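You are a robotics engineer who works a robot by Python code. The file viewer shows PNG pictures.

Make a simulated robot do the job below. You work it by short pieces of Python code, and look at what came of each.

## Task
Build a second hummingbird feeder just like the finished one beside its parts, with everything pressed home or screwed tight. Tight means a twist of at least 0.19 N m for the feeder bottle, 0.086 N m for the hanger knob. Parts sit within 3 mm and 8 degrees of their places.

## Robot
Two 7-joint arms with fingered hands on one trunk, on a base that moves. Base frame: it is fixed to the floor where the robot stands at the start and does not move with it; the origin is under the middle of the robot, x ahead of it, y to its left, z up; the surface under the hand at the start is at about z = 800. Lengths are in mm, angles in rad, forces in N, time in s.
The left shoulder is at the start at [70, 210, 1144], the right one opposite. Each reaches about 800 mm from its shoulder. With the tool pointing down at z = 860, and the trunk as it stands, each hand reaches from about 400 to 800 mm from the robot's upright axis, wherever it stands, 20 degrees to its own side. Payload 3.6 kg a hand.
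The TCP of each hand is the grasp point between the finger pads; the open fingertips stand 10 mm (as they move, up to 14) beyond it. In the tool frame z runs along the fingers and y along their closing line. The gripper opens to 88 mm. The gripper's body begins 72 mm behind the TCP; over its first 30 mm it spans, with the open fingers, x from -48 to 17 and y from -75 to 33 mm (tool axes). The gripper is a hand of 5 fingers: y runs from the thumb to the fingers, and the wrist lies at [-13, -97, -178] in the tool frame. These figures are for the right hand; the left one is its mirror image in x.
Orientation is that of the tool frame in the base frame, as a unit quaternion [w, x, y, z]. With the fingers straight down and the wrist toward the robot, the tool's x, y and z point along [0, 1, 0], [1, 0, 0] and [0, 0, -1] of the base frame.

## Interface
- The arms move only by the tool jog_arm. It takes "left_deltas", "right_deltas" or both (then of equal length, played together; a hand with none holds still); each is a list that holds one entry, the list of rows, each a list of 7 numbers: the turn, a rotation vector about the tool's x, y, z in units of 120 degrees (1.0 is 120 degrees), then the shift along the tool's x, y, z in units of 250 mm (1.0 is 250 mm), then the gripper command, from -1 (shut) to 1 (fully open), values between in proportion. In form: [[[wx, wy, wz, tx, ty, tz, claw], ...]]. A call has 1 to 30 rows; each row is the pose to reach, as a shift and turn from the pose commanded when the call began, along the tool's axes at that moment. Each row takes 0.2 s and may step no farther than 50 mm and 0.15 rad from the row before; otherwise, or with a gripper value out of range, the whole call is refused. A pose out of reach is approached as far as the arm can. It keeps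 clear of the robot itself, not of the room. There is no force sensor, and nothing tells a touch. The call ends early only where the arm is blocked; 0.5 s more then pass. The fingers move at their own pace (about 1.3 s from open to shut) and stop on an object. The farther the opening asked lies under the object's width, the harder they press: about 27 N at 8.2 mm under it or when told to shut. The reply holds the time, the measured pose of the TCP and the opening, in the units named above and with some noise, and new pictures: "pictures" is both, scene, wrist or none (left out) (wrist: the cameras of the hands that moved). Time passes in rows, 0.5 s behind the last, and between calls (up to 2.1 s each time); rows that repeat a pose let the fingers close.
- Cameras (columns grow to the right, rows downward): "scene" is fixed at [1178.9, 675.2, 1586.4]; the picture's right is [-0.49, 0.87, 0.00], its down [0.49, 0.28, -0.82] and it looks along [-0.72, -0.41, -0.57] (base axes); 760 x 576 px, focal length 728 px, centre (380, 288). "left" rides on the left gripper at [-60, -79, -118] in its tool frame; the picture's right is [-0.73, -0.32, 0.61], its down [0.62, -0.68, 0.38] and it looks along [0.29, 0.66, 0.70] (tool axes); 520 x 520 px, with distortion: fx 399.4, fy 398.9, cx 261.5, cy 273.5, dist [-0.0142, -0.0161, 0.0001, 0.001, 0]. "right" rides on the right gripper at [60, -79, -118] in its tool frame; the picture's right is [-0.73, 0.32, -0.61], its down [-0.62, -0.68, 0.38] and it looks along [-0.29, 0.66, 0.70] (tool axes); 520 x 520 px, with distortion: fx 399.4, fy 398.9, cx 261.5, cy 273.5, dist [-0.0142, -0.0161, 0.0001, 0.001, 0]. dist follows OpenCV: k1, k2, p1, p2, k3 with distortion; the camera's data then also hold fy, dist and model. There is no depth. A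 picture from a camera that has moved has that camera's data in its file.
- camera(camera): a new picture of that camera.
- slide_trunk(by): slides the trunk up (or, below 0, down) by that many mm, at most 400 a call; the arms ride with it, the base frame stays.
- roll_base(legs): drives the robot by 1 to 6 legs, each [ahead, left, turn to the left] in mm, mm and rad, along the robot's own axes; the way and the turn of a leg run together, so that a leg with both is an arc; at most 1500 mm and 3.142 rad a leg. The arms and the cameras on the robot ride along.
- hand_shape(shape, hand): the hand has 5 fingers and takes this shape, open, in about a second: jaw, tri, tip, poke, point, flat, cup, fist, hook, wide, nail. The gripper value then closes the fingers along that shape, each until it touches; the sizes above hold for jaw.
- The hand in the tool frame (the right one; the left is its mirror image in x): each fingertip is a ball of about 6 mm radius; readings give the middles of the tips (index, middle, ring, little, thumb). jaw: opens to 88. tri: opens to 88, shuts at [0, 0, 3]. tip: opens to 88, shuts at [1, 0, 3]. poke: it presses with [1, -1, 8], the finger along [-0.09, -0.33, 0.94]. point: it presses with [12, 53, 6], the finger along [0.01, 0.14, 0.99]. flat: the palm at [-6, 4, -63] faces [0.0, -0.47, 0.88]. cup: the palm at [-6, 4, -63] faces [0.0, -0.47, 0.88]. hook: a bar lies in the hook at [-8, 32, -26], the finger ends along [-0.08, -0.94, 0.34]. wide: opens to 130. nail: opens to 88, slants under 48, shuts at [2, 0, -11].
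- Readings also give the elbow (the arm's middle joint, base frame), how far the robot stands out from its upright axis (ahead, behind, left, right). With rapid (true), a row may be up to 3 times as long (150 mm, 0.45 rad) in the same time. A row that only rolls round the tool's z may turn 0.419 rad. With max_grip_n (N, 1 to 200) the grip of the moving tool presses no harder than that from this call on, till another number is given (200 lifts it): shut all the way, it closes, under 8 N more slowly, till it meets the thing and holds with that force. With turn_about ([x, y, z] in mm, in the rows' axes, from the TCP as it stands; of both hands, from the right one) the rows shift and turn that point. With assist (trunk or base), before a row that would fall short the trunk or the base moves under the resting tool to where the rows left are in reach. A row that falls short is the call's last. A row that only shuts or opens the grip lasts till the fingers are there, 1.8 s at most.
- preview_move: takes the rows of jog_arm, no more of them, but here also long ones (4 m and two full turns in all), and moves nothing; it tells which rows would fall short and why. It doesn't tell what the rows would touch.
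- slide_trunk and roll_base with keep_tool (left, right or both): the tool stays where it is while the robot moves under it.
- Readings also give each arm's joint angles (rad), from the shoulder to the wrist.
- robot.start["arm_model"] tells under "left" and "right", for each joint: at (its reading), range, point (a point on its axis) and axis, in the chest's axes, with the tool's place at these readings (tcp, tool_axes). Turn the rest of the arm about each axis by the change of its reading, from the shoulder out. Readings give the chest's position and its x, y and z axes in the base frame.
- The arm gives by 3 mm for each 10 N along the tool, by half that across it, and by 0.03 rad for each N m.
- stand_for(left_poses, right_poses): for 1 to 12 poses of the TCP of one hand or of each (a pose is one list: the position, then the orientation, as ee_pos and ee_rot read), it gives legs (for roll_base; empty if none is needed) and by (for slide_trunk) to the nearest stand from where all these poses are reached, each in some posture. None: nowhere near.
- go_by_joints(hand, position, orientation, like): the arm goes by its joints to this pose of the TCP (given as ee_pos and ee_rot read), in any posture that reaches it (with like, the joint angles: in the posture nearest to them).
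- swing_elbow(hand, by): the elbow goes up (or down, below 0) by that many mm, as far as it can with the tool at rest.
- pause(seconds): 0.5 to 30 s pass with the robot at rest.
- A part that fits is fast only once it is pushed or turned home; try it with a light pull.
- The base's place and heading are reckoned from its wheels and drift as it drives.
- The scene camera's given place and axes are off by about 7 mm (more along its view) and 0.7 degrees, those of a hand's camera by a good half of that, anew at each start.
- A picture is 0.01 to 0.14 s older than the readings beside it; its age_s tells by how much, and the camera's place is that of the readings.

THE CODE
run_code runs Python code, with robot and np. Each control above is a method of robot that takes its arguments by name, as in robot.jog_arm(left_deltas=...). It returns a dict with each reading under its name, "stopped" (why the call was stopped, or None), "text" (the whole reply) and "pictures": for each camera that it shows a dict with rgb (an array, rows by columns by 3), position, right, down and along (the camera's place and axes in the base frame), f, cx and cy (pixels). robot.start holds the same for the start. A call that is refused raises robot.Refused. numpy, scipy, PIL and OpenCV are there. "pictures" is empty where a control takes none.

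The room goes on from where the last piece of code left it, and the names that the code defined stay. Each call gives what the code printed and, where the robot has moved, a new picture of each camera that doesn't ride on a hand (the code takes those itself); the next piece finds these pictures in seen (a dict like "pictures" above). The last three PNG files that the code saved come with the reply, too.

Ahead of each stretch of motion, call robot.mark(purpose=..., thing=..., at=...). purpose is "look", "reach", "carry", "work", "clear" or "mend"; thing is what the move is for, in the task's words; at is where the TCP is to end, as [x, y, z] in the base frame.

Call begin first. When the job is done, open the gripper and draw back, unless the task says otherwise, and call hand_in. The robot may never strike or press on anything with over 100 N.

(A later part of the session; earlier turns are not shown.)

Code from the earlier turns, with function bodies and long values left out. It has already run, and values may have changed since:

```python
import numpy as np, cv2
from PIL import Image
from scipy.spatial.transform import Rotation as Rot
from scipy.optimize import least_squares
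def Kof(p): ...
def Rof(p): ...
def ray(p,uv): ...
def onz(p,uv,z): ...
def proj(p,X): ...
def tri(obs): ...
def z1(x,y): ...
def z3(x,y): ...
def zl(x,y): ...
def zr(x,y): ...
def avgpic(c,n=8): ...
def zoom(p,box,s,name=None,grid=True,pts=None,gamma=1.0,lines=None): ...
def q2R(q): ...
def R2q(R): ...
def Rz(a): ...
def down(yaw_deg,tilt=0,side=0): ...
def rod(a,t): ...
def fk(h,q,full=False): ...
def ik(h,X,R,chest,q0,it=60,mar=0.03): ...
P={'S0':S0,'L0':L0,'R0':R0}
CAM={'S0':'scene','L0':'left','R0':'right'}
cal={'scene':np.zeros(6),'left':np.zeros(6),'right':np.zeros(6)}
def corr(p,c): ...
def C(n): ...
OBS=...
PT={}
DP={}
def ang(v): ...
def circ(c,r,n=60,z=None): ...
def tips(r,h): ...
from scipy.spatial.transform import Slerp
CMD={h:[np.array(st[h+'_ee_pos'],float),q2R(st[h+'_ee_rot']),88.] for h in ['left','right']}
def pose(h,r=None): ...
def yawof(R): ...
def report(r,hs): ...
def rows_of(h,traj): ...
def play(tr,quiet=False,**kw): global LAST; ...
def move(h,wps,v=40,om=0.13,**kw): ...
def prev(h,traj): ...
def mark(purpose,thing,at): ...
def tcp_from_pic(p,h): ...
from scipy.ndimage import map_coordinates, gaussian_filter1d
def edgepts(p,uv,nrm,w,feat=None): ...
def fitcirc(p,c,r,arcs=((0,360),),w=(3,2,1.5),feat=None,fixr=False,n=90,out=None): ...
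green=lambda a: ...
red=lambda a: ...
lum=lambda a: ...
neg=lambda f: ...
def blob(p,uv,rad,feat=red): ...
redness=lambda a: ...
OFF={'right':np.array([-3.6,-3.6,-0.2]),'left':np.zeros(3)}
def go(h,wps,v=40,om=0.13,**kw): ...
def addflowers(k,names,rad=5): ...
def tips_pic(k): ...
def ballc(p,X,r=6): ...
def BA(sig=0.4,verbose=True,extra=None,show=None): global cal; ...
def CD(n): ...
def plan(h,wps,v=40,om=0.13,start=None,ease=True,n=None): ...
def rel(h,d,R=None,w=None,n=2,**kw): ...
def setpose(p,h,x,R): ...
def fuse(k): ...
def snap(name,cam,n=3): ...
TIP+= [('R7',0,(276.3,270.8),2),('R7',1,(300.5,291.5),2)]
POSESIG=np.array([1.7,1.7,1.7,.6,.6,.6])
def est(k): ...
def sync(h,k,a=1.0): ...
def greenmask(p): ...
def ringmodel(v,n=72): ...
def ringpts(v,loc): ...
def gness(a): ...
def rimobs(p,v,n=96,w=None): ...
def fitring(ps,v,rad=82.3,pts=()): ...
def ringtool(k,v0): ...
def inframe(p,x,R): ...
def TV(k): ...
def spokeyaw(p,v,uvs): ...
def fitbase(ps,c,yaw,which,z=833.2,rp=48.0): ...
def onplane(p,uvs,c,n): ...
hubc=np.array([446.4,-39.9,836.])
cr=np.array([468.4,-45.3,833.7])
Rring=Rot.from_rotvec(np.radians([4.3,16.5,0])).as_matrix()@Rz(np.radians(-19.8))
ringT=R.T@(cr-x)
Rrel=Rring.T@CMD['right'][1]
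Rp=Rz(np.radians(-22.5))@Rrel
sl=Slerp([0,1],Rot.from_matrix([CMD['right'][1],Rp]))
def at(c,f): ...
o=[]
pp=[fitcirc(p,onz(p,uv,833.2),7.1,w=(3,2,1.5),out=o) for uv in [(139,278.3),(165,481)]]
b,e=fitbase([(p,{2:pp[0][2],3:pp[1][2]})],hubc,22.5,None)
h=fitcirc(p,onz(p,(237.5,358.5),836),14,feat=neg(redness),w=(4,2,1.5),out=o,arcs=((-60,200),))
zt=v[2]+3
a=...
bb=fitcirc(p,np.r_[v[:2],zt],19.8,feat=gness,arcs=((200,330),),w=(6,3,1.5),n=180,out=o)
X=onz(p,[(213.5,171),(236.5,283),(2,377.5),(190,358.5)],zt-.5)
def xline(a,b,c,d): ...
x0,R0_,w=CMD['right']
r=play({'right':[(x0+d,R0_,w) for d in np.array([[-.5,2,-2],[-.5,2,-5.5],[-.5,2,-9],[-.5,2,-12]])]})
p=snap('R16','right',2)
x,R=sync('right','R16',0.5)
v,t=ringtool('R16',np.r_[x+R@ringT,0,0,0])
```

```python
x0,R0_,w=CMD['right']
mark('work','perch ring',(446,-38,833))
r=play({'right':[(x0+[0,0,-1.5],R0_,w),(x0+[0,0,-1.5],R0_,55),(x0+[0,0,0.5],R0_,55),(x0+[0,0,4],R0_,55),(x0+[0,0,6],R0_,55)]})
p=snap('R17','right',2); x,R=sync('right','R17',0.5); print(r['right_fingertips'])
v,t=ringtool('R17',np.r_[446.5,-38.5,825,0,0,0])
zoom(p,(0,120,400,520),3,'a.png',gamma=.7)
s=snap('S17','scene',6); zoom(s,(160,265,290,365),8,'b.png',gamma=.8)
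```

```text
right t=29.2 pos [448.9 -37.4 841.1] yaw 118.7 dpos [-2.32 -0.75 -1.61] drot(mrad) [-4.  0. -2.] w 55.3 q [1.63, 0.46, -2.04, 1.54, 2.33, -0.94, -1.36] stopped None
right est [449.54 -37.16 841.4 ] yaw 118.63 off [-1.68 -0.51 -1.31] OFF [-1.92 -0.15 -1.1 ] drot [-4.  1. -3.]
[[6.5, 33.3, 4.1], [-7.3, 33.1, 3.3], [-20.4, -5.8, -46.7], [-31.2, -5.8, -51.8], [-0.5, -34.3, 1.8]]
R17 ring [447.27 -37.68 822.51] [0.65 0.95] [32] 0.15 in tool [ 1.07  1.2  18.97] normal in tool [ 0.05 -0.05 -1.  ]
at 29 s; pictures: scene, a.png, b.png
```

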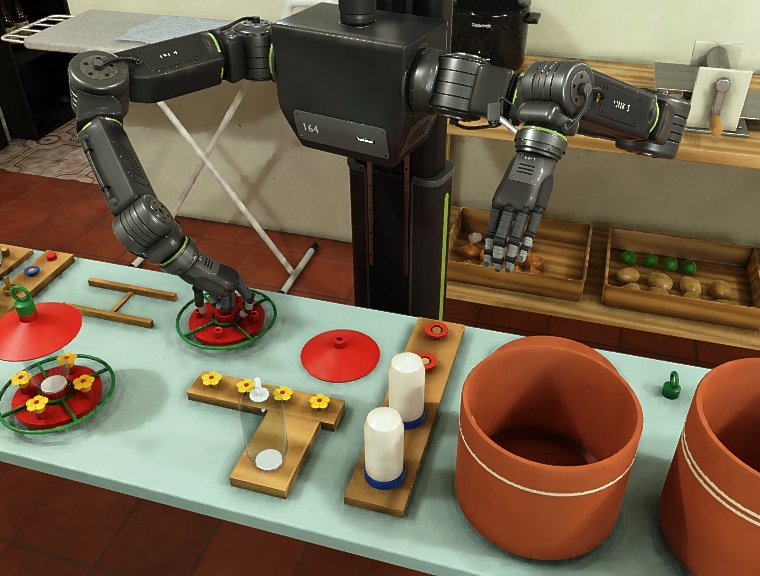

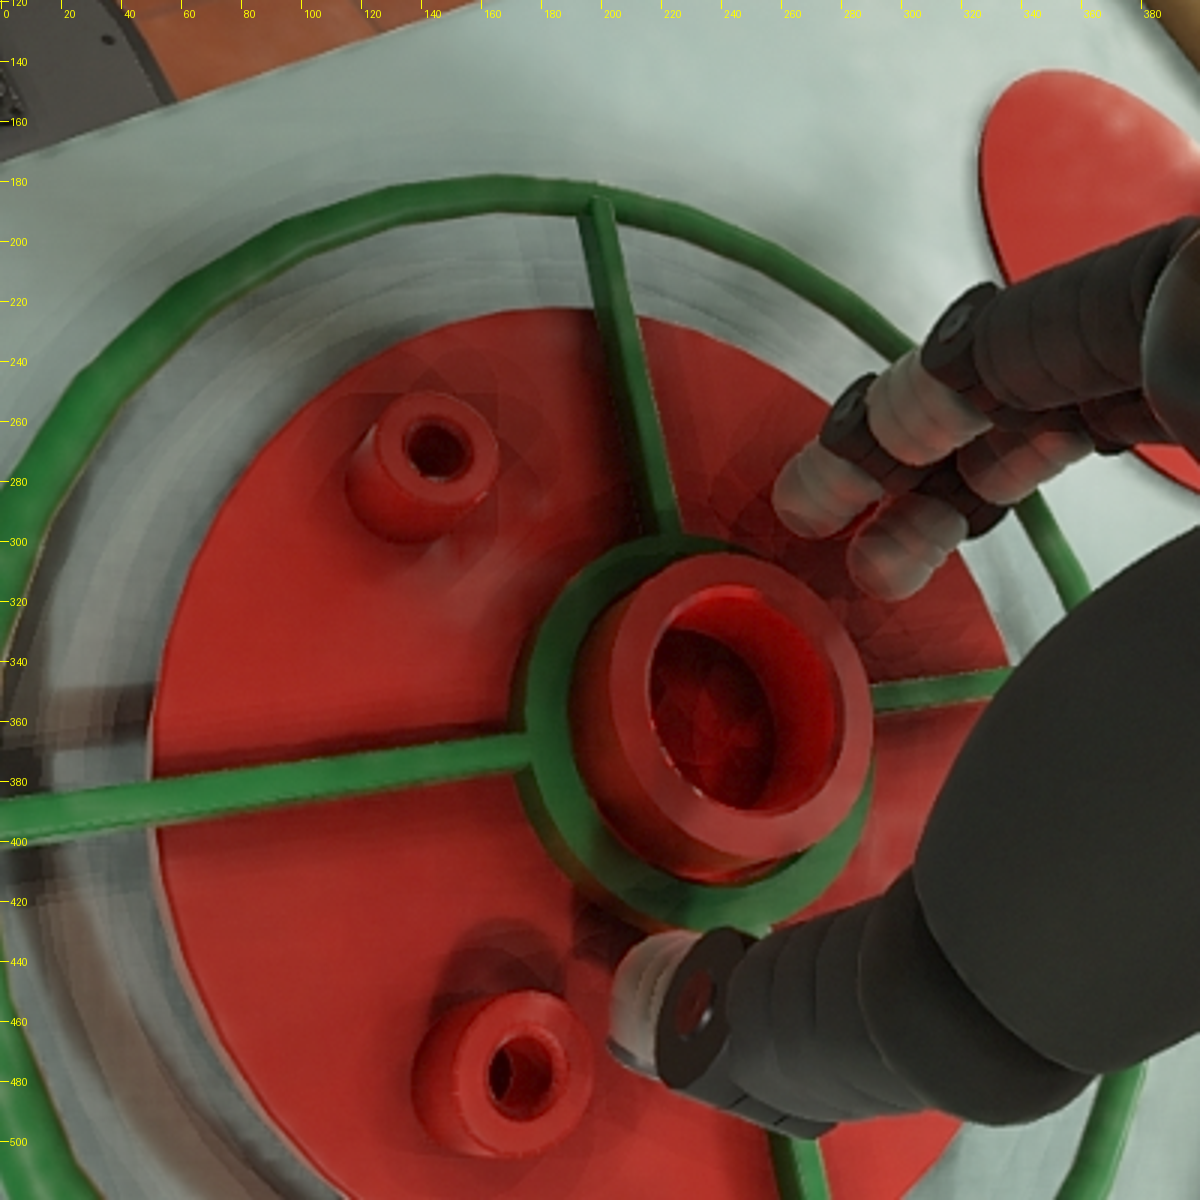

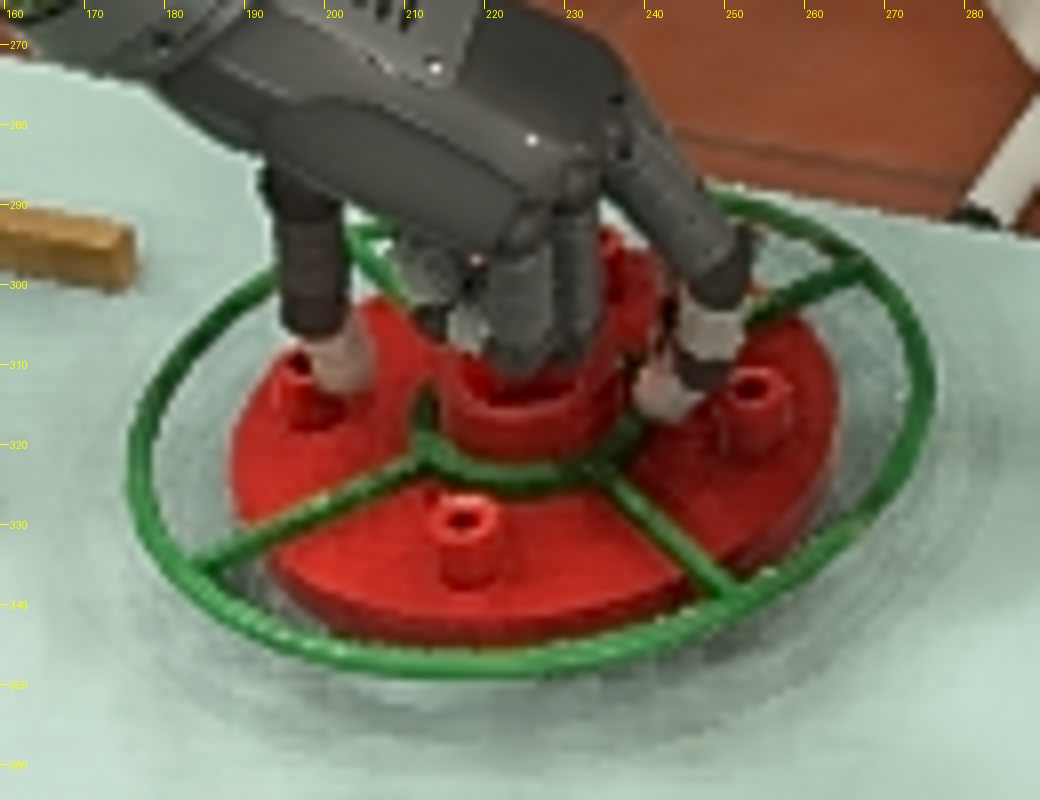

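```python
fc=np.mean([PT[n] for n in ['fa','fb','fc','fd']],0); print('finished centre',fc,[round(ang(PT[n]-fc),1) for n in ['fa','fb','fc','fd']])
for ps in (['R1','S0'],['R0','S0'],['R1'],['R1','R2','R0']):
    a,n,e=fitring([CD(k) for k in ps],np.r_[fc[:2],824,0,0,0]); print(ps,a[:3],np.degrees(a[3:5]),n,round(e,2))
a,n,e=fitring([C('R17'),C('S17')],v); print('new',a[:3],np.degrees(a[3:5]),n,e)
p=C('R17'); o=[]
pp=[fitcirc(p,onz(p,uv,833.2),7.2,w=(3,2,1.5),out=o) for uv in [(146,269),(173,477)]]; print(pp)
b,e=fitbase([(p,{2:pp[0][2],3:pp[1][2]}),],hubc,22.5,None); print(b,e)
b2,e=fitbase([(C('S17'),{0:(217.4,329.3),1:(253.2,313.0)}),],hubc,22.5,None); print(b2,e)
X=onz(p,[(200,187),(222.5,296),(2,390),(175,368)],826); print(ang(X[0]-X[1]),ang(X[2]-X[3]))
for z in (819,820,821,822):
    print(z,fitcirc(p,np.r_[b[:2],z],65,feat=neg(redness),arcs=((100,150),(165,215)),n=180)[:2])
for z in (834,835,836):
    print(z,fitcirc(p,np.r_[b[:2],z],18.5,n=90,w=(2,1.5))[:2])
for z in (825,826,827):
    print(z,fitcirc(p,np.r_[b[:2],z],26,n=120,arcs=((165,240),(255,290),(-20,20)),w=(2,1.5))[:2])
```

```text
finished centre [ 710.72 -146.71  849.25] [np.float64(113.7), np.float64(23.6), np.float64(-156.7), np.float64(-66.1)]
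['R1', 'S0'] [ 711.67 -146.65  822.91] [-0.07  0.29] [73, 52] 0.22
['R0', 'S0'] [ 711.19 -147.4   822.46] [-0.03  0.55] [47, 50] 0.14
['R1'] [ 713.54 -146.48  821.33] [-0.03 -0.19] [70] 0.16
['R1', 'R2', 'R0'] [ 711.38 -146.86  823.11] [0.07 0.16] [73, 56, 45] 0.41
new [446.07 -36.98 822.67] [ 0.17 -0.27] [31, 58] 0.2989550285419049
[(array([401.1 , -55.86, 833.2 ]), np.float64(7.214661679406664), array([146.15, 268.22]), np.float64(0.07955458064713339)), (array([463.91, -81.2 , 833.2 ]), np.float64(7.265915836484971), array([175.03, 476.36]), np.float64(0.07120941580563356))]
[445.19 -37.04  23.02] [ 0.  -0.3  0.1  0.2]
[444.31 -37.84  23.23] [-0.  0.  0. -0.]
158.40504118972106 -111.68542758931606
819 (array([445.14, -37.05, 819.  ]), np.float64(63.789742394296496))
820 (array([444.98, -37.67, 820.  ]), np.float64(63.2484965142627))
821 (array([445.14, -38.24, 821.  ]), np.float64(63.05469139851722))
822 (array([445.44, -38.23, 822.  ]), np.float64(63.26071793987236))
834 (array([445.33, -36.09, 834.  ]), np.float64(19.041947603159418))
835 (array([445.35, -36.62, 835.  ]), np.float64(19.033053856694618))
836 (array([445.28, -37.33, 836.  ]), np.float64(18.884844914226484))
825 (array([445.87, -36.29, 825.  ]), np.float64(26.0289038373222))
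826 (array([445.84, -36.67, 826.  ]), np.float64(25.95653198845088))
827 (array([445.83, -37.36, 827.  ]), np.float64(25.73718127811061))
at 29 s; pictures: none, as the robot has not moved
```

```python
basec=np.array([445.2,-37.2]); baseyaw=23.1
def yel(a): return (a[...,1]-a[...,2])/(a[...,1]+a[...,2]+20)*np.clip((a[...,1]/(a[...,0]+5)-.35)/.4,0,1)
def rect(p,c,half=20,s=10):
    g=np.arange(-half,half,1/s); Y,X=np.meshgrid(-g,-g)   # picture up = +x, left = +y
    uv=proj(p,np.c_[c[0]+X.ravel(),c[1]+Y.ravel(),np.full(X.size,c[2])]).astype(np.float32)
    return cv2.remap(p['rgb'],uv[:,0].reshape(X.shape),uv[:,1].reshape(X.shape),cv2.INTER_CUBIC)
def petal(p,c):
    t=np.radians(np.arange(0,360,3)); rr=np.arange(11,15.5,.5); c=np.array(c)
    X=np.stack([c[0]+np.outer(rr,np.cos(t)),c[1]+np.outer(rr,np.sin(t)),np.full((len(rr),len(t)),c[2])],-1).reshape(-1,3); uv=proj(p,X)
    a=p['rgb'].astype(float); g=map_coordinates(a[...,1]-a[...,2],[uv[:,1],uv[:,0]],order=1).reshape(len(rr),-1).mean(0)
    return np.degrees(np.angle((g*np.exp(5j*t)).sum()))/5%72
ims=[]
for n,uv in [('f2',(245.8,383.9))]: PT[n]=onz(C('S0'),uv,832.4)
for k,n in [('R1','fa'),('R1','fb'),('R1','fc'),('R0','fc'),('R0','f1'),('S0','f1'),('S0','f2'),('S0','f3'),('S0','f4'),('S0','fa')]:
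    c=PT[n]-[0,0,2.3]; ims.append(rect(CD(k),c,s=7)); print(k,n,PT[n],round(petal(CD(k),c),1))
Image.fromarray(np.vstack([np.hstack(ims[:5]),np.hstack(ims[5:])])).save('a.png')
p=CD('R2'); c=PT['fc']
pts=np.vstack([circ(c,14,z=847),circ(c,7,30,z=833.2),circ(c,7.2,30,z=820),circ(c,2.5,12,z=849.3)])
zoom(p,(255,70,320,135),14,'b.png',pts=proj(p,pts),gamma=.8)
p=C('R11'); zoom(p,(400,440,490,520),12,'c.png',gamma=.8,pts=proj(p,np.vstack([circ(PT['f1'],14,z=830),circ(PT['f1'],7,30,z=815.6)])))
```

```text
R1 fa [ 691.48 -102.92  849.23] 5.4
R1 fb [ 754.76 -127.46  849.19] 6.0
R1 fc [ 666.46 -165.77  849.33] 6.2
R0 fc [ 666.46 -165.77  849.33] 4.6
R0 f1 [581.73  44.44 832.38] 66.7
S0 f1 [581.73  44.44 832.38] 64.7
S0 f2 [569.22 101.3  832.4 ] 66.1
S0 f3 [556.82 158.04 832.36] 63.7
S0 f4 [544.17 215.1  832.38] 64.9
S0 fa [ 691.48 -102.92  849.23] 5.6
at 29 s; pictures: a.png, b.png, c.png
```

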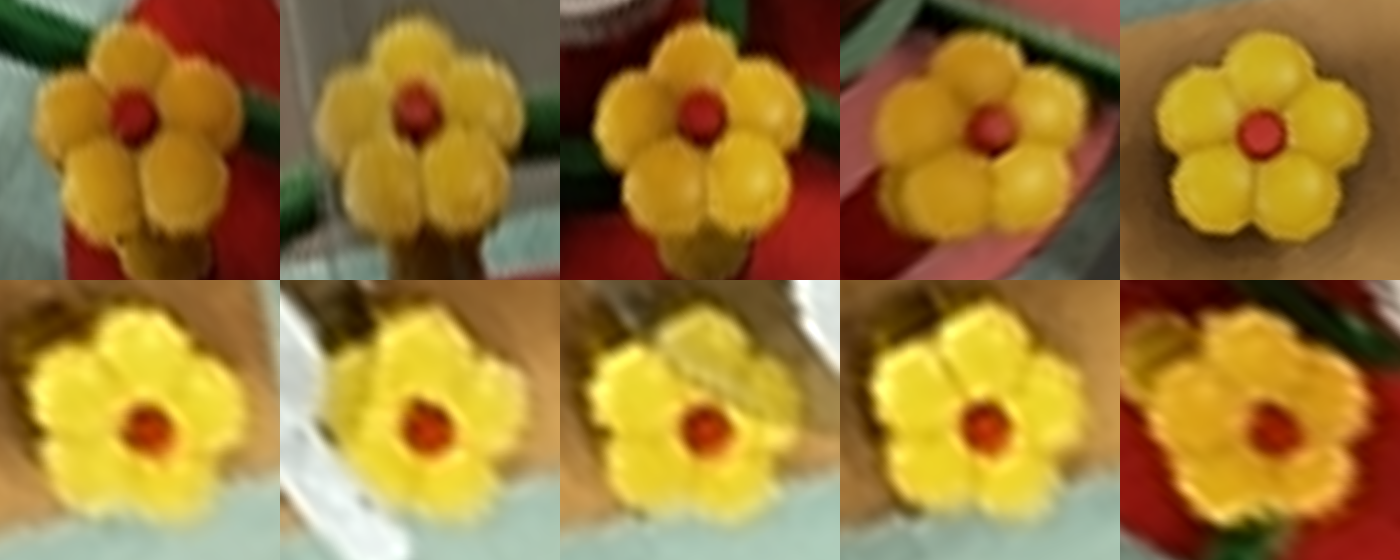

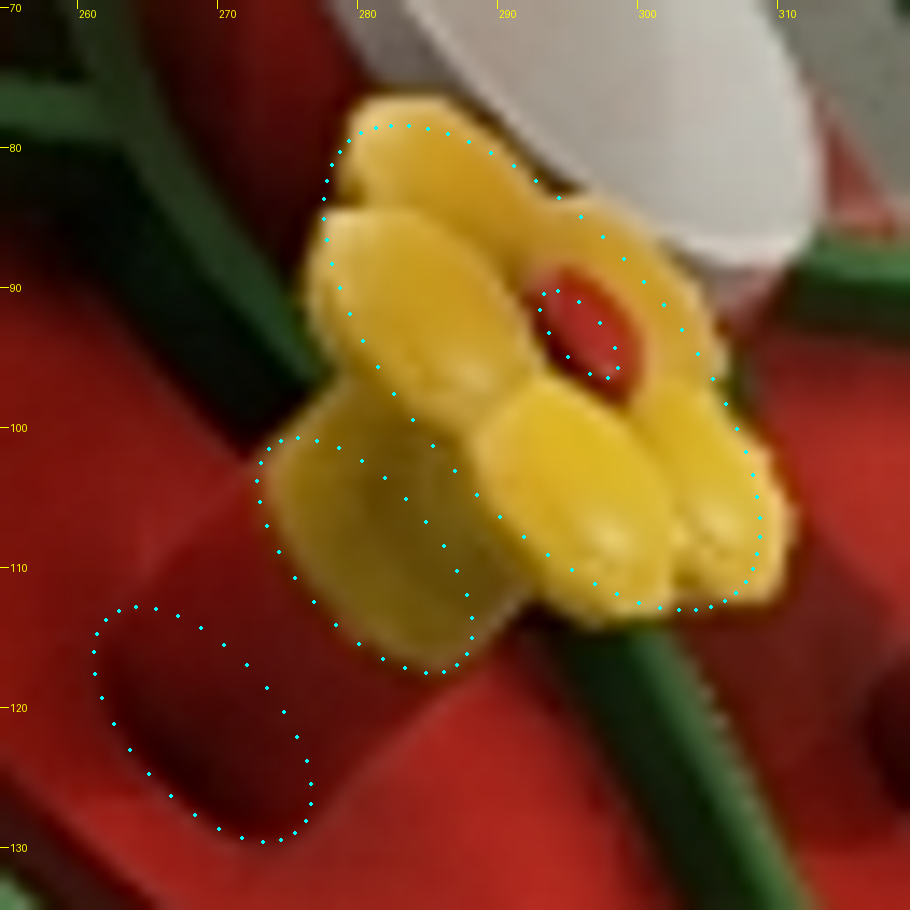

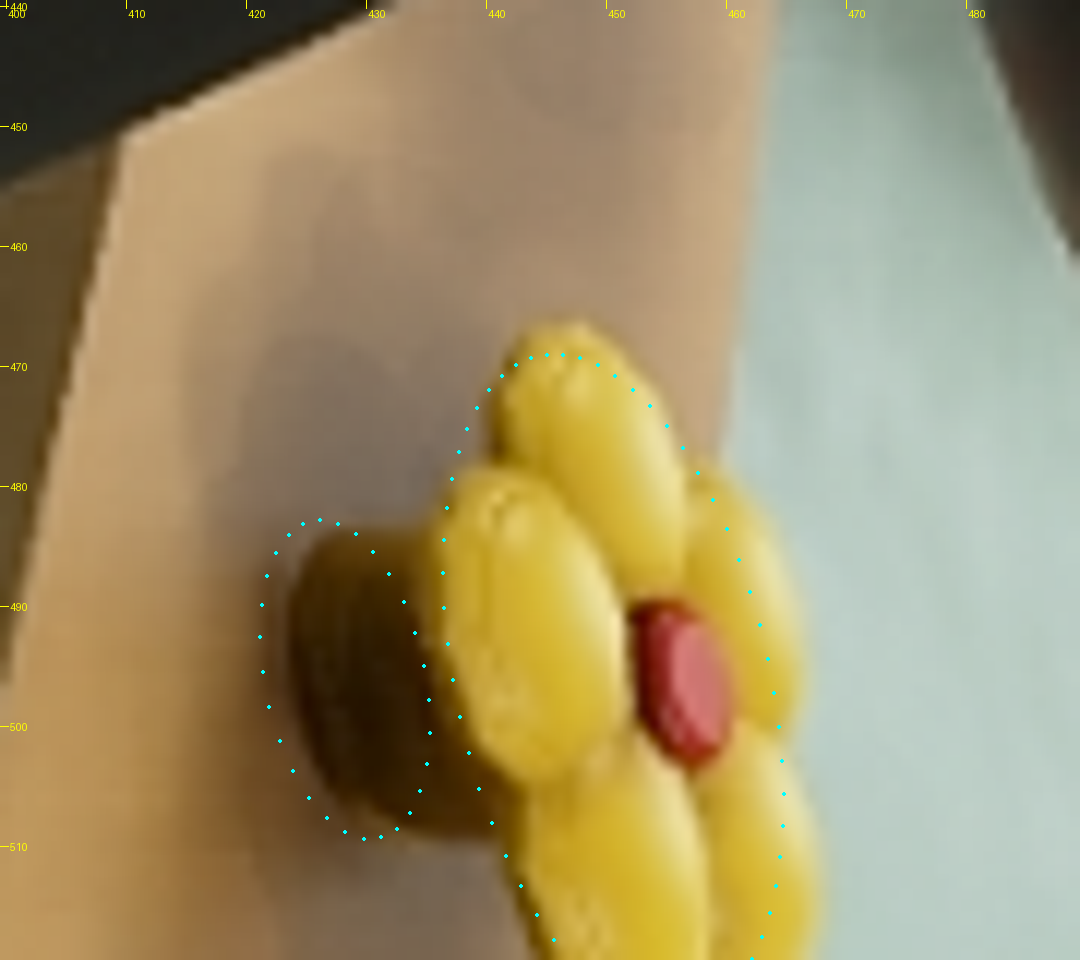

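```python
OFF['right']=np.array([-2.0,-0.2,-0.9])
Rp=down(116); c=np.r_[basec,0]+Rp@[0,0.3,0]
mark('work','perch ring',(c[0],c[1],833))
r=go('right',[(c+[0,0,843],Rp,38),(c+[0,0,842],Rp,38),(c+[0,0,836],Rp,38),(c+[0,0,830.5],Rp,38)],v=[4,1,4,3],om=.05)
p=snap('R18','right',2); x,R=est('R18'); print(x,x-CMD['right'][0]-OFF['right'],r['right_fingertips'])
v,t=ringtool('R18',np.r_[446.5,-38.5,823,0,0,0])
zoom(p,(100,220,360,520),4,'a.png',gamma=.7)
```

```text
right t=31.0 pos [445.6 -36.5 833.6] yaw 116.0 dpos [-1.47  0.23  2.2 ] drot(mrad) [3. 3. 0.] w 38.8 q [1.6, 0.52, -2.03, 1.61, 2.29, -0.84, -1.35] stopped None
[446.25 -36.66 834.46] [1.18 0.27 3.96] [[7.4, 24.9, 3.8], [-6.6, 23.6, 2.1], [-20.4, -5.8, -46.7], [-30.4, -6.5, -52.8], [0.2, -26.3, 3.0]]
R18 ring [447.6  -37.56 822.89] [0.19 0.85] [33] 0.11 in tool [-0.82 -1.46 11.57] normal in tool [-0.01 -0.   -1.  ]
at 31 s; pictures: scene, a.png
```

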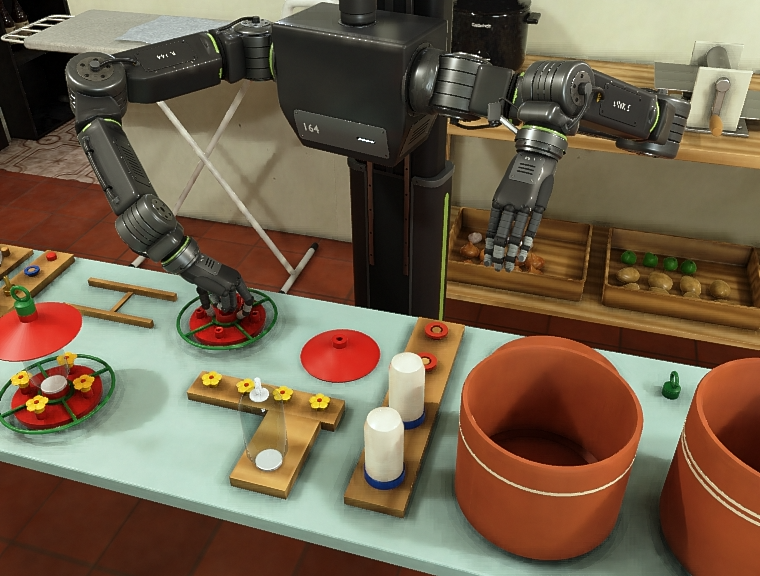

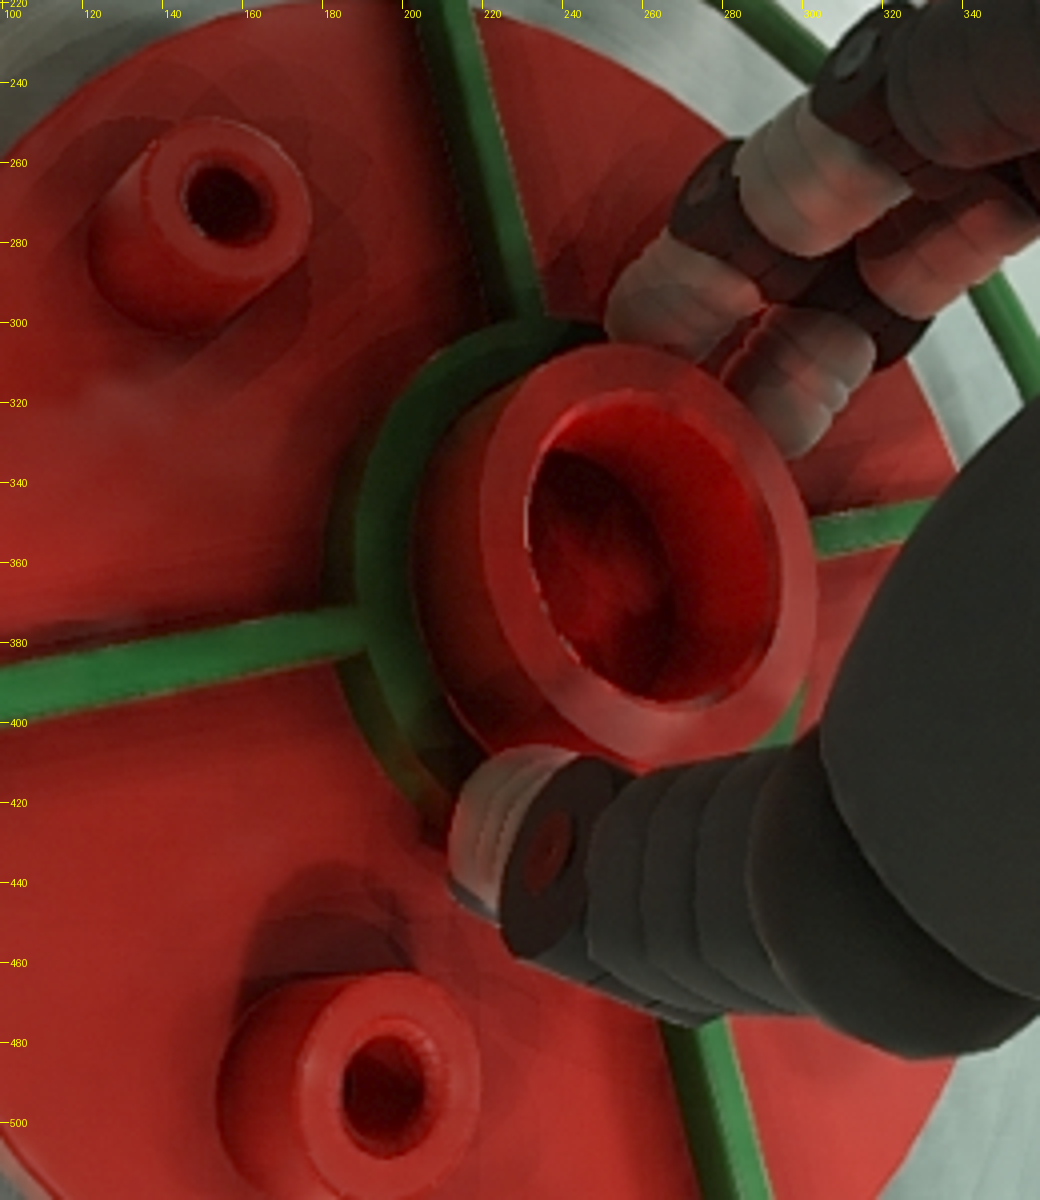

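```python
Rf=down(66.5); f=PT['f1']
mark('reach','flower',(f[0],f[1],833.3))
x0=CMD['right'][0]+OFF['right']
r=go('right',[((x0[0],x0[1],846),None,38),((x0[0]+12,x0[1]+7,866),down(110),48),((f[0]-15,f[1]-9,866),down(70),48),((f[0],f[1],852),Rf,48)],v=[14,25,35,15])
p=snap('R19','right'); x,R=sync('right','R19',0.6); print(r['right_fingertips'])
zoom(p,(0,0,520,520),2,'a.png',gamma=.8,pts=proj(p,[PT[n] for n in ['f1','f2','f3','f4','bt1','bt2','bt3','bt4','bt5','bt6','neck','btop','rooft']]))
```

```text
right t=33.8 pos [580.6  43.1 854.7] yaw 66.3 dpos [-3.13 -1.54  1.8 ] drot(mrad) [ 2. -0. -3.] w 48.1 q [1.68, 0.2, -2.14, 1.25, 2.15, -0.47, -0.43] stopped None
right est [580.64  44.17 853.89] yaw 66.40 off [-3.09 -0.48  0.99] OFF [-2.65 -0.37  0.23] drot [ 1. -0. -2.]
[[6.4, 30.0, 3.3], [-6.9, 30.2, 3.8], [-20.4, -5.8, -46.7], [-30.4, -6.5, -52.8], [0.0, -31.1, 3.0]]
at 34 s; pictures: scene, a.png
```

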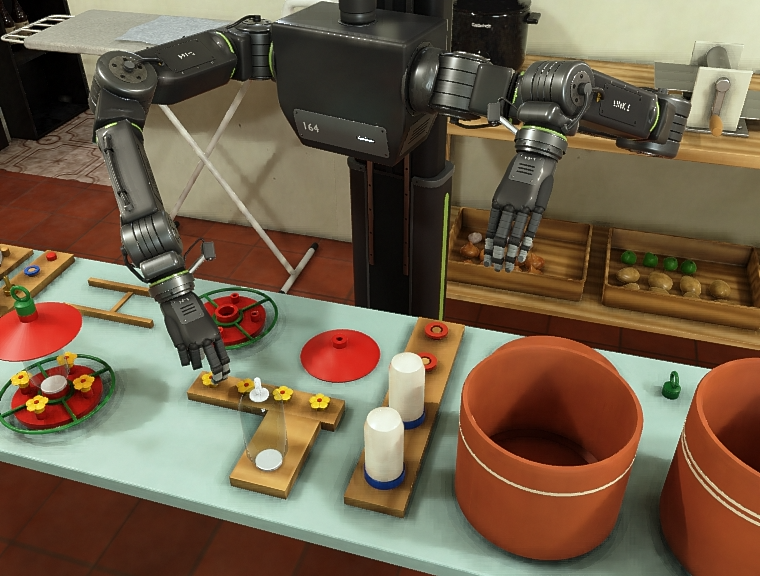

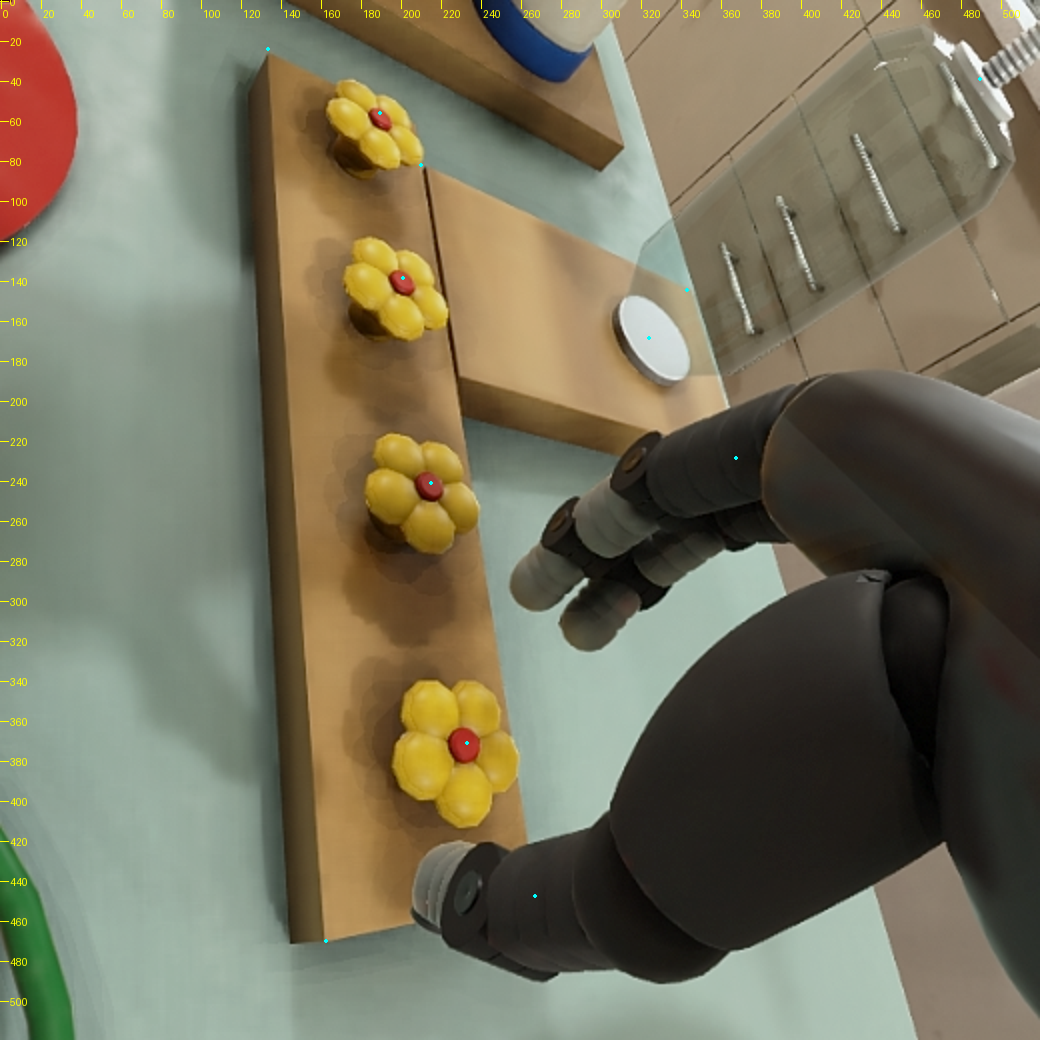

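```python
k='R19'
OBS['f2']={'S0':tuple(blob(P['S0'],(245.8,383.9),3,redness))}
for n in ['f1','f3','f4']: OBS[n]['S0']=tuple(blob(P['S0'],OBS[n]['S0'],3,redness))
for n,uv,rad in [('f1',(232,372.5),13),('f2',(214,243),11),('f3',(201,141),9),('f4',(190,59),8)]:
    OBS[n][k]=tuple(blob(P[k],uv,rad,redness))
OBS['f1']['R0']=tuple(blob(P['R0'],OBS['f1']['R0'],7,redness))
OBS['f1']['R11']=tuple(blob(P['R11'],(456,496),10,redness)); OBS['rooft']['R11']=(381.8,190.0)
del OBS['rooft']['R11']; del OBS['f1']['R11']
p=C(k); o=[]
a=fitcirc(p,onz(p,(326,169),819.3),18,feat=neg(lambda a:a[...,2]),out=o,w=(4,2,1.5)); print(a)
W=Image.new('RGB',(1500,1100)); W.paste(zoom(p,(110,10,230,110),6,gamma=.8),(0,0)); W.paste(zoom(p,(420,0,520,100),7,gamma=.9),(750,0)); W.paste(zoom(p,(130,440,200,490),7,gamma=.8),(0,700)); W.paste(zoom(p,(295,135,365,200),6,gamma=.8,pts=np.vstack(o)),(750,700)); W.save('a.png')
print({n:OBS[n] for n in ['f1','f2','f3','f4']})
```

```text
(array([665.6 , 211.74, 819.3 ]), np.float64(18.08245182951983), array([327.27, 168.22]), np.float64(0.06952231002816944))
{'f1': {'S0': (np.float64(210.8096972914181), np.float64(376.8890427556557)), 'R0': (np.float64(52.2213027474379), np.float64(358.59008113691635)), 'R19': (np.float64(231.46738340153067), np.float64(372.3102110815589))}, 'f2': {'S0': (np.float64(245.90105425733773), np.float64(384.17666007739746)), 'R19': (np.float64(213.57095480302056), np.float64(243.22591116358342))}, 'f3': {'S0': (np.float64(282.1323462114987), np.float64(391.94545295101165)), 'R7': (470.9, 164.2), 'R19': (np.float64(200.37700170677624), np.float64(141.2786560510241))}, 'f4': {'S0': (np.float64(319.1172381827493), np.float64(399.83761198371366)), 'R7': (469.4, 140.3), 'R19': (np.float64(189.57403205603114), np.float64(59.46086094995229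))}}
at 34 s; pictures: a.png
```

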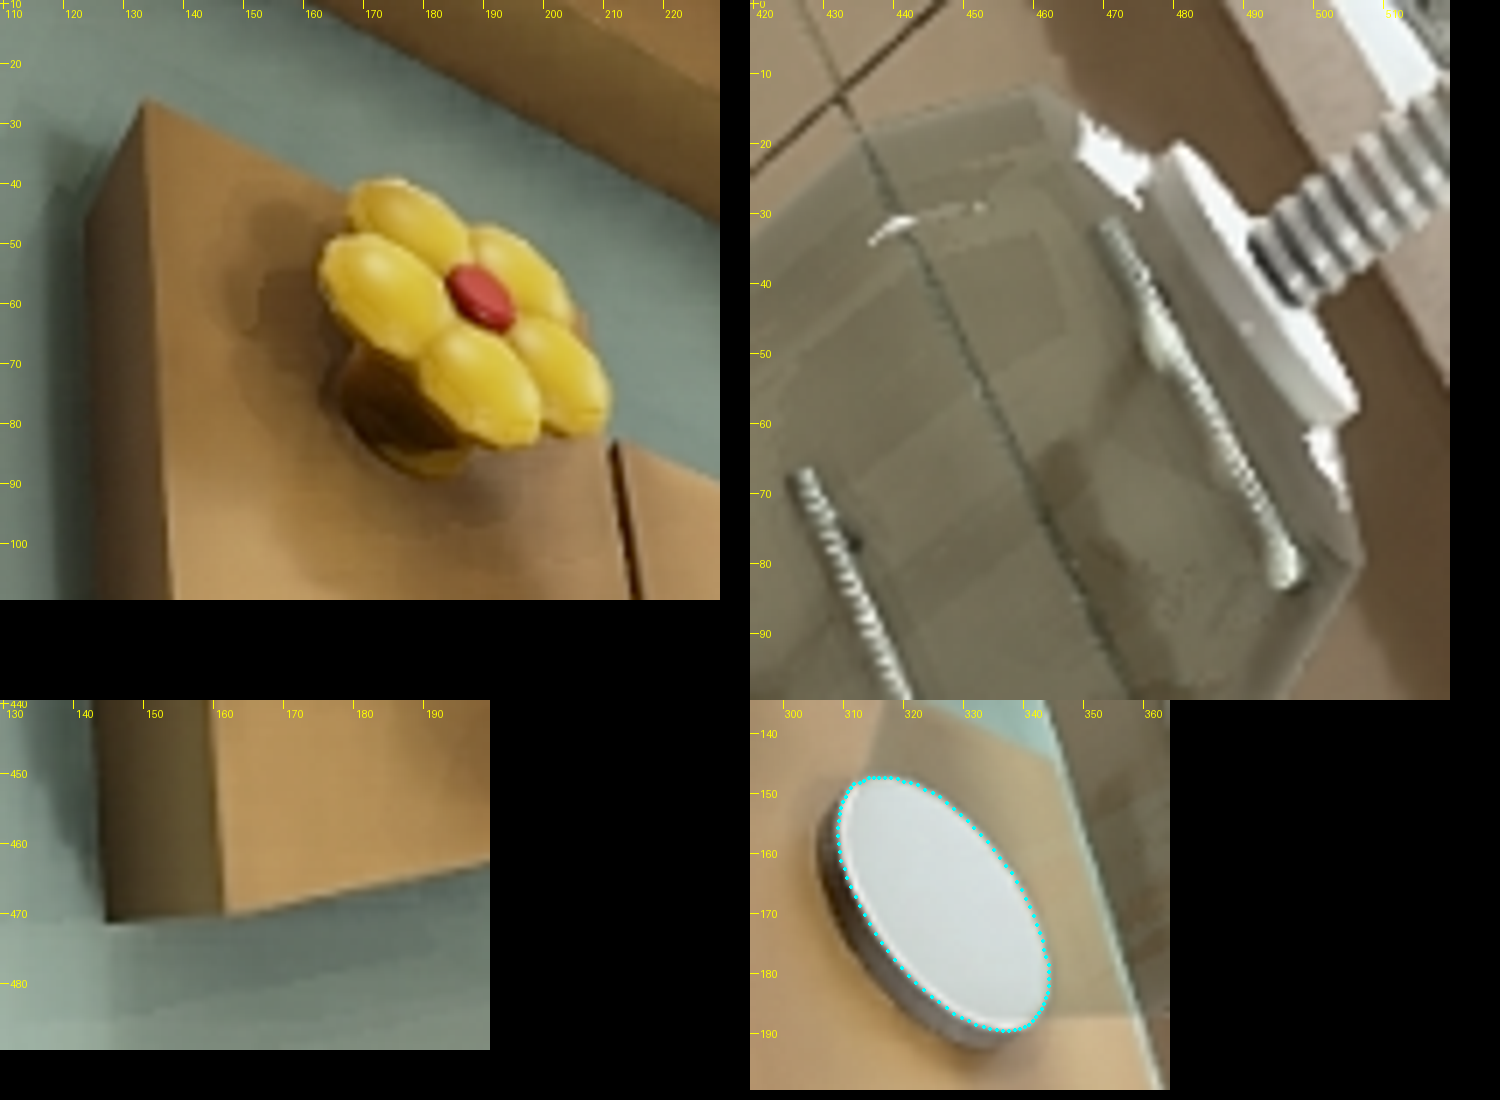

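```python
OBS['bt6'][k]=(133.8,25.7); OBS['bt5'][k]=(161.8,470.3); OBS['bt3'][k]=(212.8,83); OBS['neck'][k]=tuple(a[2]); OBS['btop'][k]=(493.3,38.7); OBS['bt1'][k]=(344,145)
del OBS['bt1'][k]
for kk in ['L0','S0']:
    pp=C(kk); a=fitcirc(pp,PT['neck'],18,feat=neg(lambda a:a[...,2]),w=(2,1.5),arcs=((100,260),) if kk=='S0' else ((0,360),),fixr=(kk=='S0')); print(kk,a,OBS['neck'][kk])
    if kk=='L0': OBS['neck'][kk]=tuple(a[2])
TIP+=[('R19',0,(267.5,291.8),2),('R19',1,(293.5,312),2)]
import time; t0=time.time()
BA(show=['f1','f2','f3','f4','neck','btop','bt5','bt6','rooft','fa','p0','hub']); print(time.time()-t0)
x,R=sync('right','R19',0.7)
print('flower in tool',R.T@(PT['f1']-x))
```

```text
L0 (array([663.21, 209.19, 819.31]), np.float64(18.131455169498164), array([450.57, 100.69]), np.float64(0.09971018249841279)) (451.2, 101.0)
S0 (array([661.82, 208.86, 819.31]), 18, array([268.35, 458.71]), np.float64(0.11854198575647068)) (268.5, 458.8)
S0 rms 0.26 worst fc 0.73 
L0 rms 0.24 worst bt2 0.42 [-0.    0.16 -0.41 -0.25  0.   -0.08]
R0 rms 0.27 worst sp2 0.96 [ 1.09 -0.46  0.2   0.1   0.26 -0.42]
R1 rms 0.25 worst sp1 0.66 [-1.48 -0.2  -0.72 -0.01 -0.19  0.22]
R2 rms 0.26 worst sp2 0.8 [ 0.62 -1.41  0.1   0.74  0.12  0.35]
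R6 rms 0.16 worst rtop2 0.27 [-0.95  0.66  1.3  -0.32 -0.61  0.1 ]
R7 rms 0.23 worst f4 0.6 [-0.39  0.46 -1.42 -0.79 -0.72 -0.13]
R19 rms 0.13 worst f4 0.32 [-0.64  1.91  0.75 -0.15 -0.37 -0.09]
tips R1 [[0.1, 3.8], [-0.0, -1.1], [-0.1, 0.8]]
tips R2 [[-0.3, 2.5], [-0.6, 2.0], [-1.9, 0.9]]
tips R7 [[1.3, -0.1], [-0.4, -0.7]]
tips R19 [[3.3, -0.3], [-0.4, -1.0]]
tips R0 [[-1.0, 3.6], [-0.1, -1.2], [0.1, 0.9], [2.9, -3.2]]
tips L0 [[0.5, 0.4], [-0.5, -1.5], [0.8, 2.1], [0.6, -1.1]]
scene tips [[0.0, -0.2], [1.2, -1.9], [-0.5, 1.0], [0.4, -0.4], [0.2, -1.3], [0.7, -0.3], [-0.2, 0.9], [0.3, -0.4], [0.4, -0.3], [0.7, -0.3]]
scene [ 19.4   -0.75 -12.55   3.03  -4.1   13.58] +- [2.01 1.9  1.36 2.02 2.04 1.86]
left [ 1.46 -0.91 -2.82 -1.31  2.41 -3.34] +- [3.29 3.24 3.23 0.83 0.86 1.42]
right [ 1.21  4.35  1.33 -2.14 -1.85  8.43] +- [2.02 1.87 1.71 0.4  0.45 0.56]
f1 [581.48  44.6  831.24] [0.52 0.42 0.6 ]
fa [ 691.39 -102.54  849.08] [0.62 0.58 0.63]
p0 [487.81 -18.72 832.97] [0.49 0.5  0.57]
neck [662.5  209.99 820.6 ] [0.78 0.59 0.69]
bt5 [563.51   8.96 815.64] [0.49 0.44 0.65]
btop [662.44 209.8  941.6 ] [0.77 0.63 0.63]
rooft [415.41 169.81 835.16] [0.73 0.85 0.73]
f3 [556.37 157.88 831.24] [0.61 0.55 0.59]
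f4 [543.85 214.65 831.19] [0.67 0.65 0.6 ]
bt6 [513.25 237.7  815.55] [0.69 0.67 0.64]
hub [443.64 -36.16 835.86] [0.54 0.86 0.65]
f2 [568.68 101.1  831.24] [0.56 0.47 0.6 ]
5.476767063140869
right est [580.13  44.54 853.87] yaw 66.50 off [-3.6  -0.1   0.97] OFF [-3.31 -0.18  0.75] drot [ 1.  1. -0.]
flower in tool [-1.23  0.58 22.62]
at 34 s; pictures: none, as the robot has not moved
```

```python
def yness(a): return (a[...,1]-a[...,2])/(a[...,1]+15)
def flower_outline(p,v,a=6.3,b=2.2,rp=8.8,n=36):
    """v: x,y,z of the petals' middle, tilt x,y, petal angle; returns outline points and normals"""
    R=Rot.from_rotvec([v[3],v[4],0]).as_matrix()@Rz(v[5]); t=np.linspace(0,2*np.pi,n,endpoint=False); out=[]
    S_=R@np.diag([a,a,b]); Si=np.linalg.inv(S_); cs=[v[:3]+R@[rp*np.cos(k*2*np.pi/5),rp*np.sin(k*2*np.pi/5),0] for k in range(5)]
    for c in cs:
        d=Si@(c-p['position']); d/=np.linalg.norm(d); e1=np.cross(d,[0,0,1.]); e1/=np.linalg.norm(e1); e2=np.cross(d,e1)
        out.append(c+(np.outer(np.cos(t),e1)+np.outer(np.sin(t),e2))@S_.T)
    X=np.array(out); keep=np.ones(X.shape[:2],bool)
    for i in range(5):
        for j in range(5):
            if i!=j:
                o=Si@(p['position']-cs[j]); d=(X[i]-p['position'])@Si.T; d/=np.linalg.norm(d,axis=1)[:,None]
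                keep[i]&=np.linalg.norm(np.cross(d,o),axis=1)>1.12
    uv=proj(p,X.reshape(-1,3)).reshape(5,n,2); tg=np.roll(uv,-1,1)-np.roll(uv,1,1); nr=np.stack([tg[...,1],-tg[...,0]],-1); nr/=np.linalg.norm(nr,axis=2)[...,None]
    nr*=np.sign(((uv-uv.mean(1,keepdims=True))*nr).sum(2))[...,None]
    return uv.reshape(-1,2),nr.reshape(-1,2),keep.ravel()
FG=[6.3,2.2,8.8]
def fitflower(p,v,free,geo=False,ws=(5,3,2),feat=None,prior=None):
    v=np.array(v,float); g=np.array(FG); feat=feat or (lambda a:-(a[...,1]-a[...,2]))
    for w in ws:
        uv,nr,keep=flower_outline(p,v,*g); e,ok=edgepts(p,uv,nr,w,feat); ok&=keep
        def un(x):
            vv=v.copy(); vv[free]=x[:len(free)]; gg=g.copy()
            if geo: gg[[0,2]]=x[len(free):]
            return vv,gg
        def f(x):
            vv,gg=un(x); u2,_,_=flower_outline(p,vv,*gg); r=((u2-e)*nr).sum(1)[ok]
            return r if prior is None else np.r_[r,prior(vv)]
        s=least_squares(f,np.r_[v[free],g[[0,2]] if geo else []],loss='cauchy',f_scale=.4); v,g=un(s.x)
    return v,g,e[ok],np.median(np.abs(s.fun))
p=CD('R19'); o=[]
for n in ['f1','f2','f3','f4']:
    v,g,e,m=fitflower(p,np.r_[PT[n]-[0,0,2],0,0,np.radians(66.5)],[2,5],geo=True); print(n,v[2]-PT[n][2],np.degrees(v[5]),g,m); o.append(e)
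    v,g,e,m=fitflower(p,np.r_[PT[n]-[0,0,2],0,0,np.radians(66.5)],[0,1,5],geo=True); print('   ',v[:3]-PT[n],np.degrees(v[5]),g,m)
zoom(p,(160,200,290,430),5,'a.png',pts=np.vstack(o))
```

```text
f1 -2.4047203228274157 66.32328244972247 [6.66 2.2  8.77] 0.2419923074229161
    [-0.32 -0.03 -2.  ] 66.46979675360241 [6.72 2.2  8.65] 0.1532178225094251
f2 -1.9947801390165978 66.49185474075313 [6.67 2.2  8.7 ] 0.21791144685759664
    [-0.01  0.01 -2.  ] 66.515893487397 [6.67 2.2  8.7 ] 0.2064333766022074
f3 -2.19223170921407 66.27643081536759 [6.77 2.2  8.6 ] 0.1386654495208856
    [-0.05 -0.23 -2.  ] 66.26446294204277 [6.77 2.2  8.59] 0.14261564389091277
f4 -2.243614777697303 66.09051859918428 [6.93 2.2  8.39] 0.19255684246422747
    [ 0.08 -0.4  -2.  ] 66.16704844672925 [6.88 2.2  8.41] 0.1108390114088148
at 34 s; pictures: a.png
```

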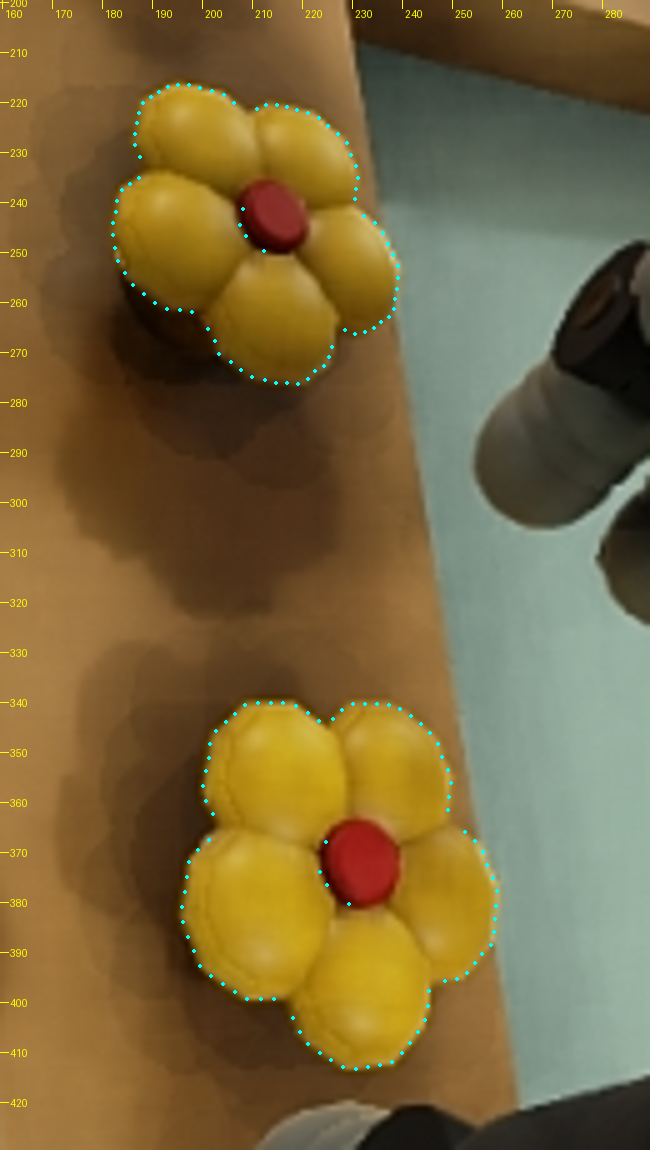

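```python
FG=[6.7,2.2,8.65]
def locate(k,marks,sig=.4,rad=None):
    """refine a picture's pose from known points {name: uv}"""
    X=np.array([PT[n] for n in marks]); U=np.array(list(marks.values()))
    f=lambda d:np.r_[((proj(corr(P[k],cal[CAM[k]]+d),X)-U)/sig).ravel(),d/POSESIG]
    s=least_squares(f,np.zeros(6),loss='soft_l1',f_scale=2.5); DP[k]=s.x; return s.x,np.abs(s.fun[:-6]*sig).max()
def redmarks(k,names):
    p=C(k); out={}
    for n in names:
        uv=proj(p,PT[n]); rad=int(5.2*p['f']/((PT[n]-p['position'])@p['along'])+1)
        if (uv<rad).any() or (uv>519-rad).any(): continue
        u=blob(p,uv,rad+2,redness); u=blob(p,u,rad,redness); a=p['rgb'][int(u[1]+.5),int(u[0]+.5)].astype(float)
        if redness(a)>.25 and np.linalg.norm(u-uv)<7: out[n]=u
    return out
f=PT['f1']; tg=np.r_[f[:2],832.1]
r=go('right',[(tg+[0,0,8],Rf,None),(tg,Rf,None)],v=[8,4])
p=snap('R20','right'); m=redmarks('R20',['f1','f2','f3','f4']); print(m.keys(),locate('R20',m)); x,R=sync('right','R20',0.7); print(r['right_fingertips'])
print('petal middle in tool',R.T@(PT['f1']-[0,0,2.2]-x))
zoom(p,(160,220,360,460),5,'a.png',gamma=.8)
```

```text
right t=35.2 pos [583.6  43.8 832.4] yaw 66.3 dpos [-1.19 -0.98  1.05] drot(mrad) [ 2. -0. -3.] w 48.1 q [1.6, 0.2, -2.1, 1.2, 2.09, -0.47, -0.43] stopped None
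dict_keys(['f1', 'f2', 'f3', 'f4']) (array([-0.11,  1.63,  0.47, -1.87, -0.51,  0.6 ]), np.float64(0.25268300565043944))
right est [581.74  44.1  830.53] yaw 66.45 off [-3.05 -0.68 -0.83] OFF [-3.13 -0.53 -0.36] drot [ 1.  1. -1.]
[[6.4, 30.0, 3.3], [-6.9, 30.2, 3.8], [-20.4, -5.8, -46.7], [-30.4, -6.5, -52.8], [0.0, -31.1, 3.0]]
petal middle in tool [0.44 0.35 1.48]
at 35 s; pictures: scene, a.png
```

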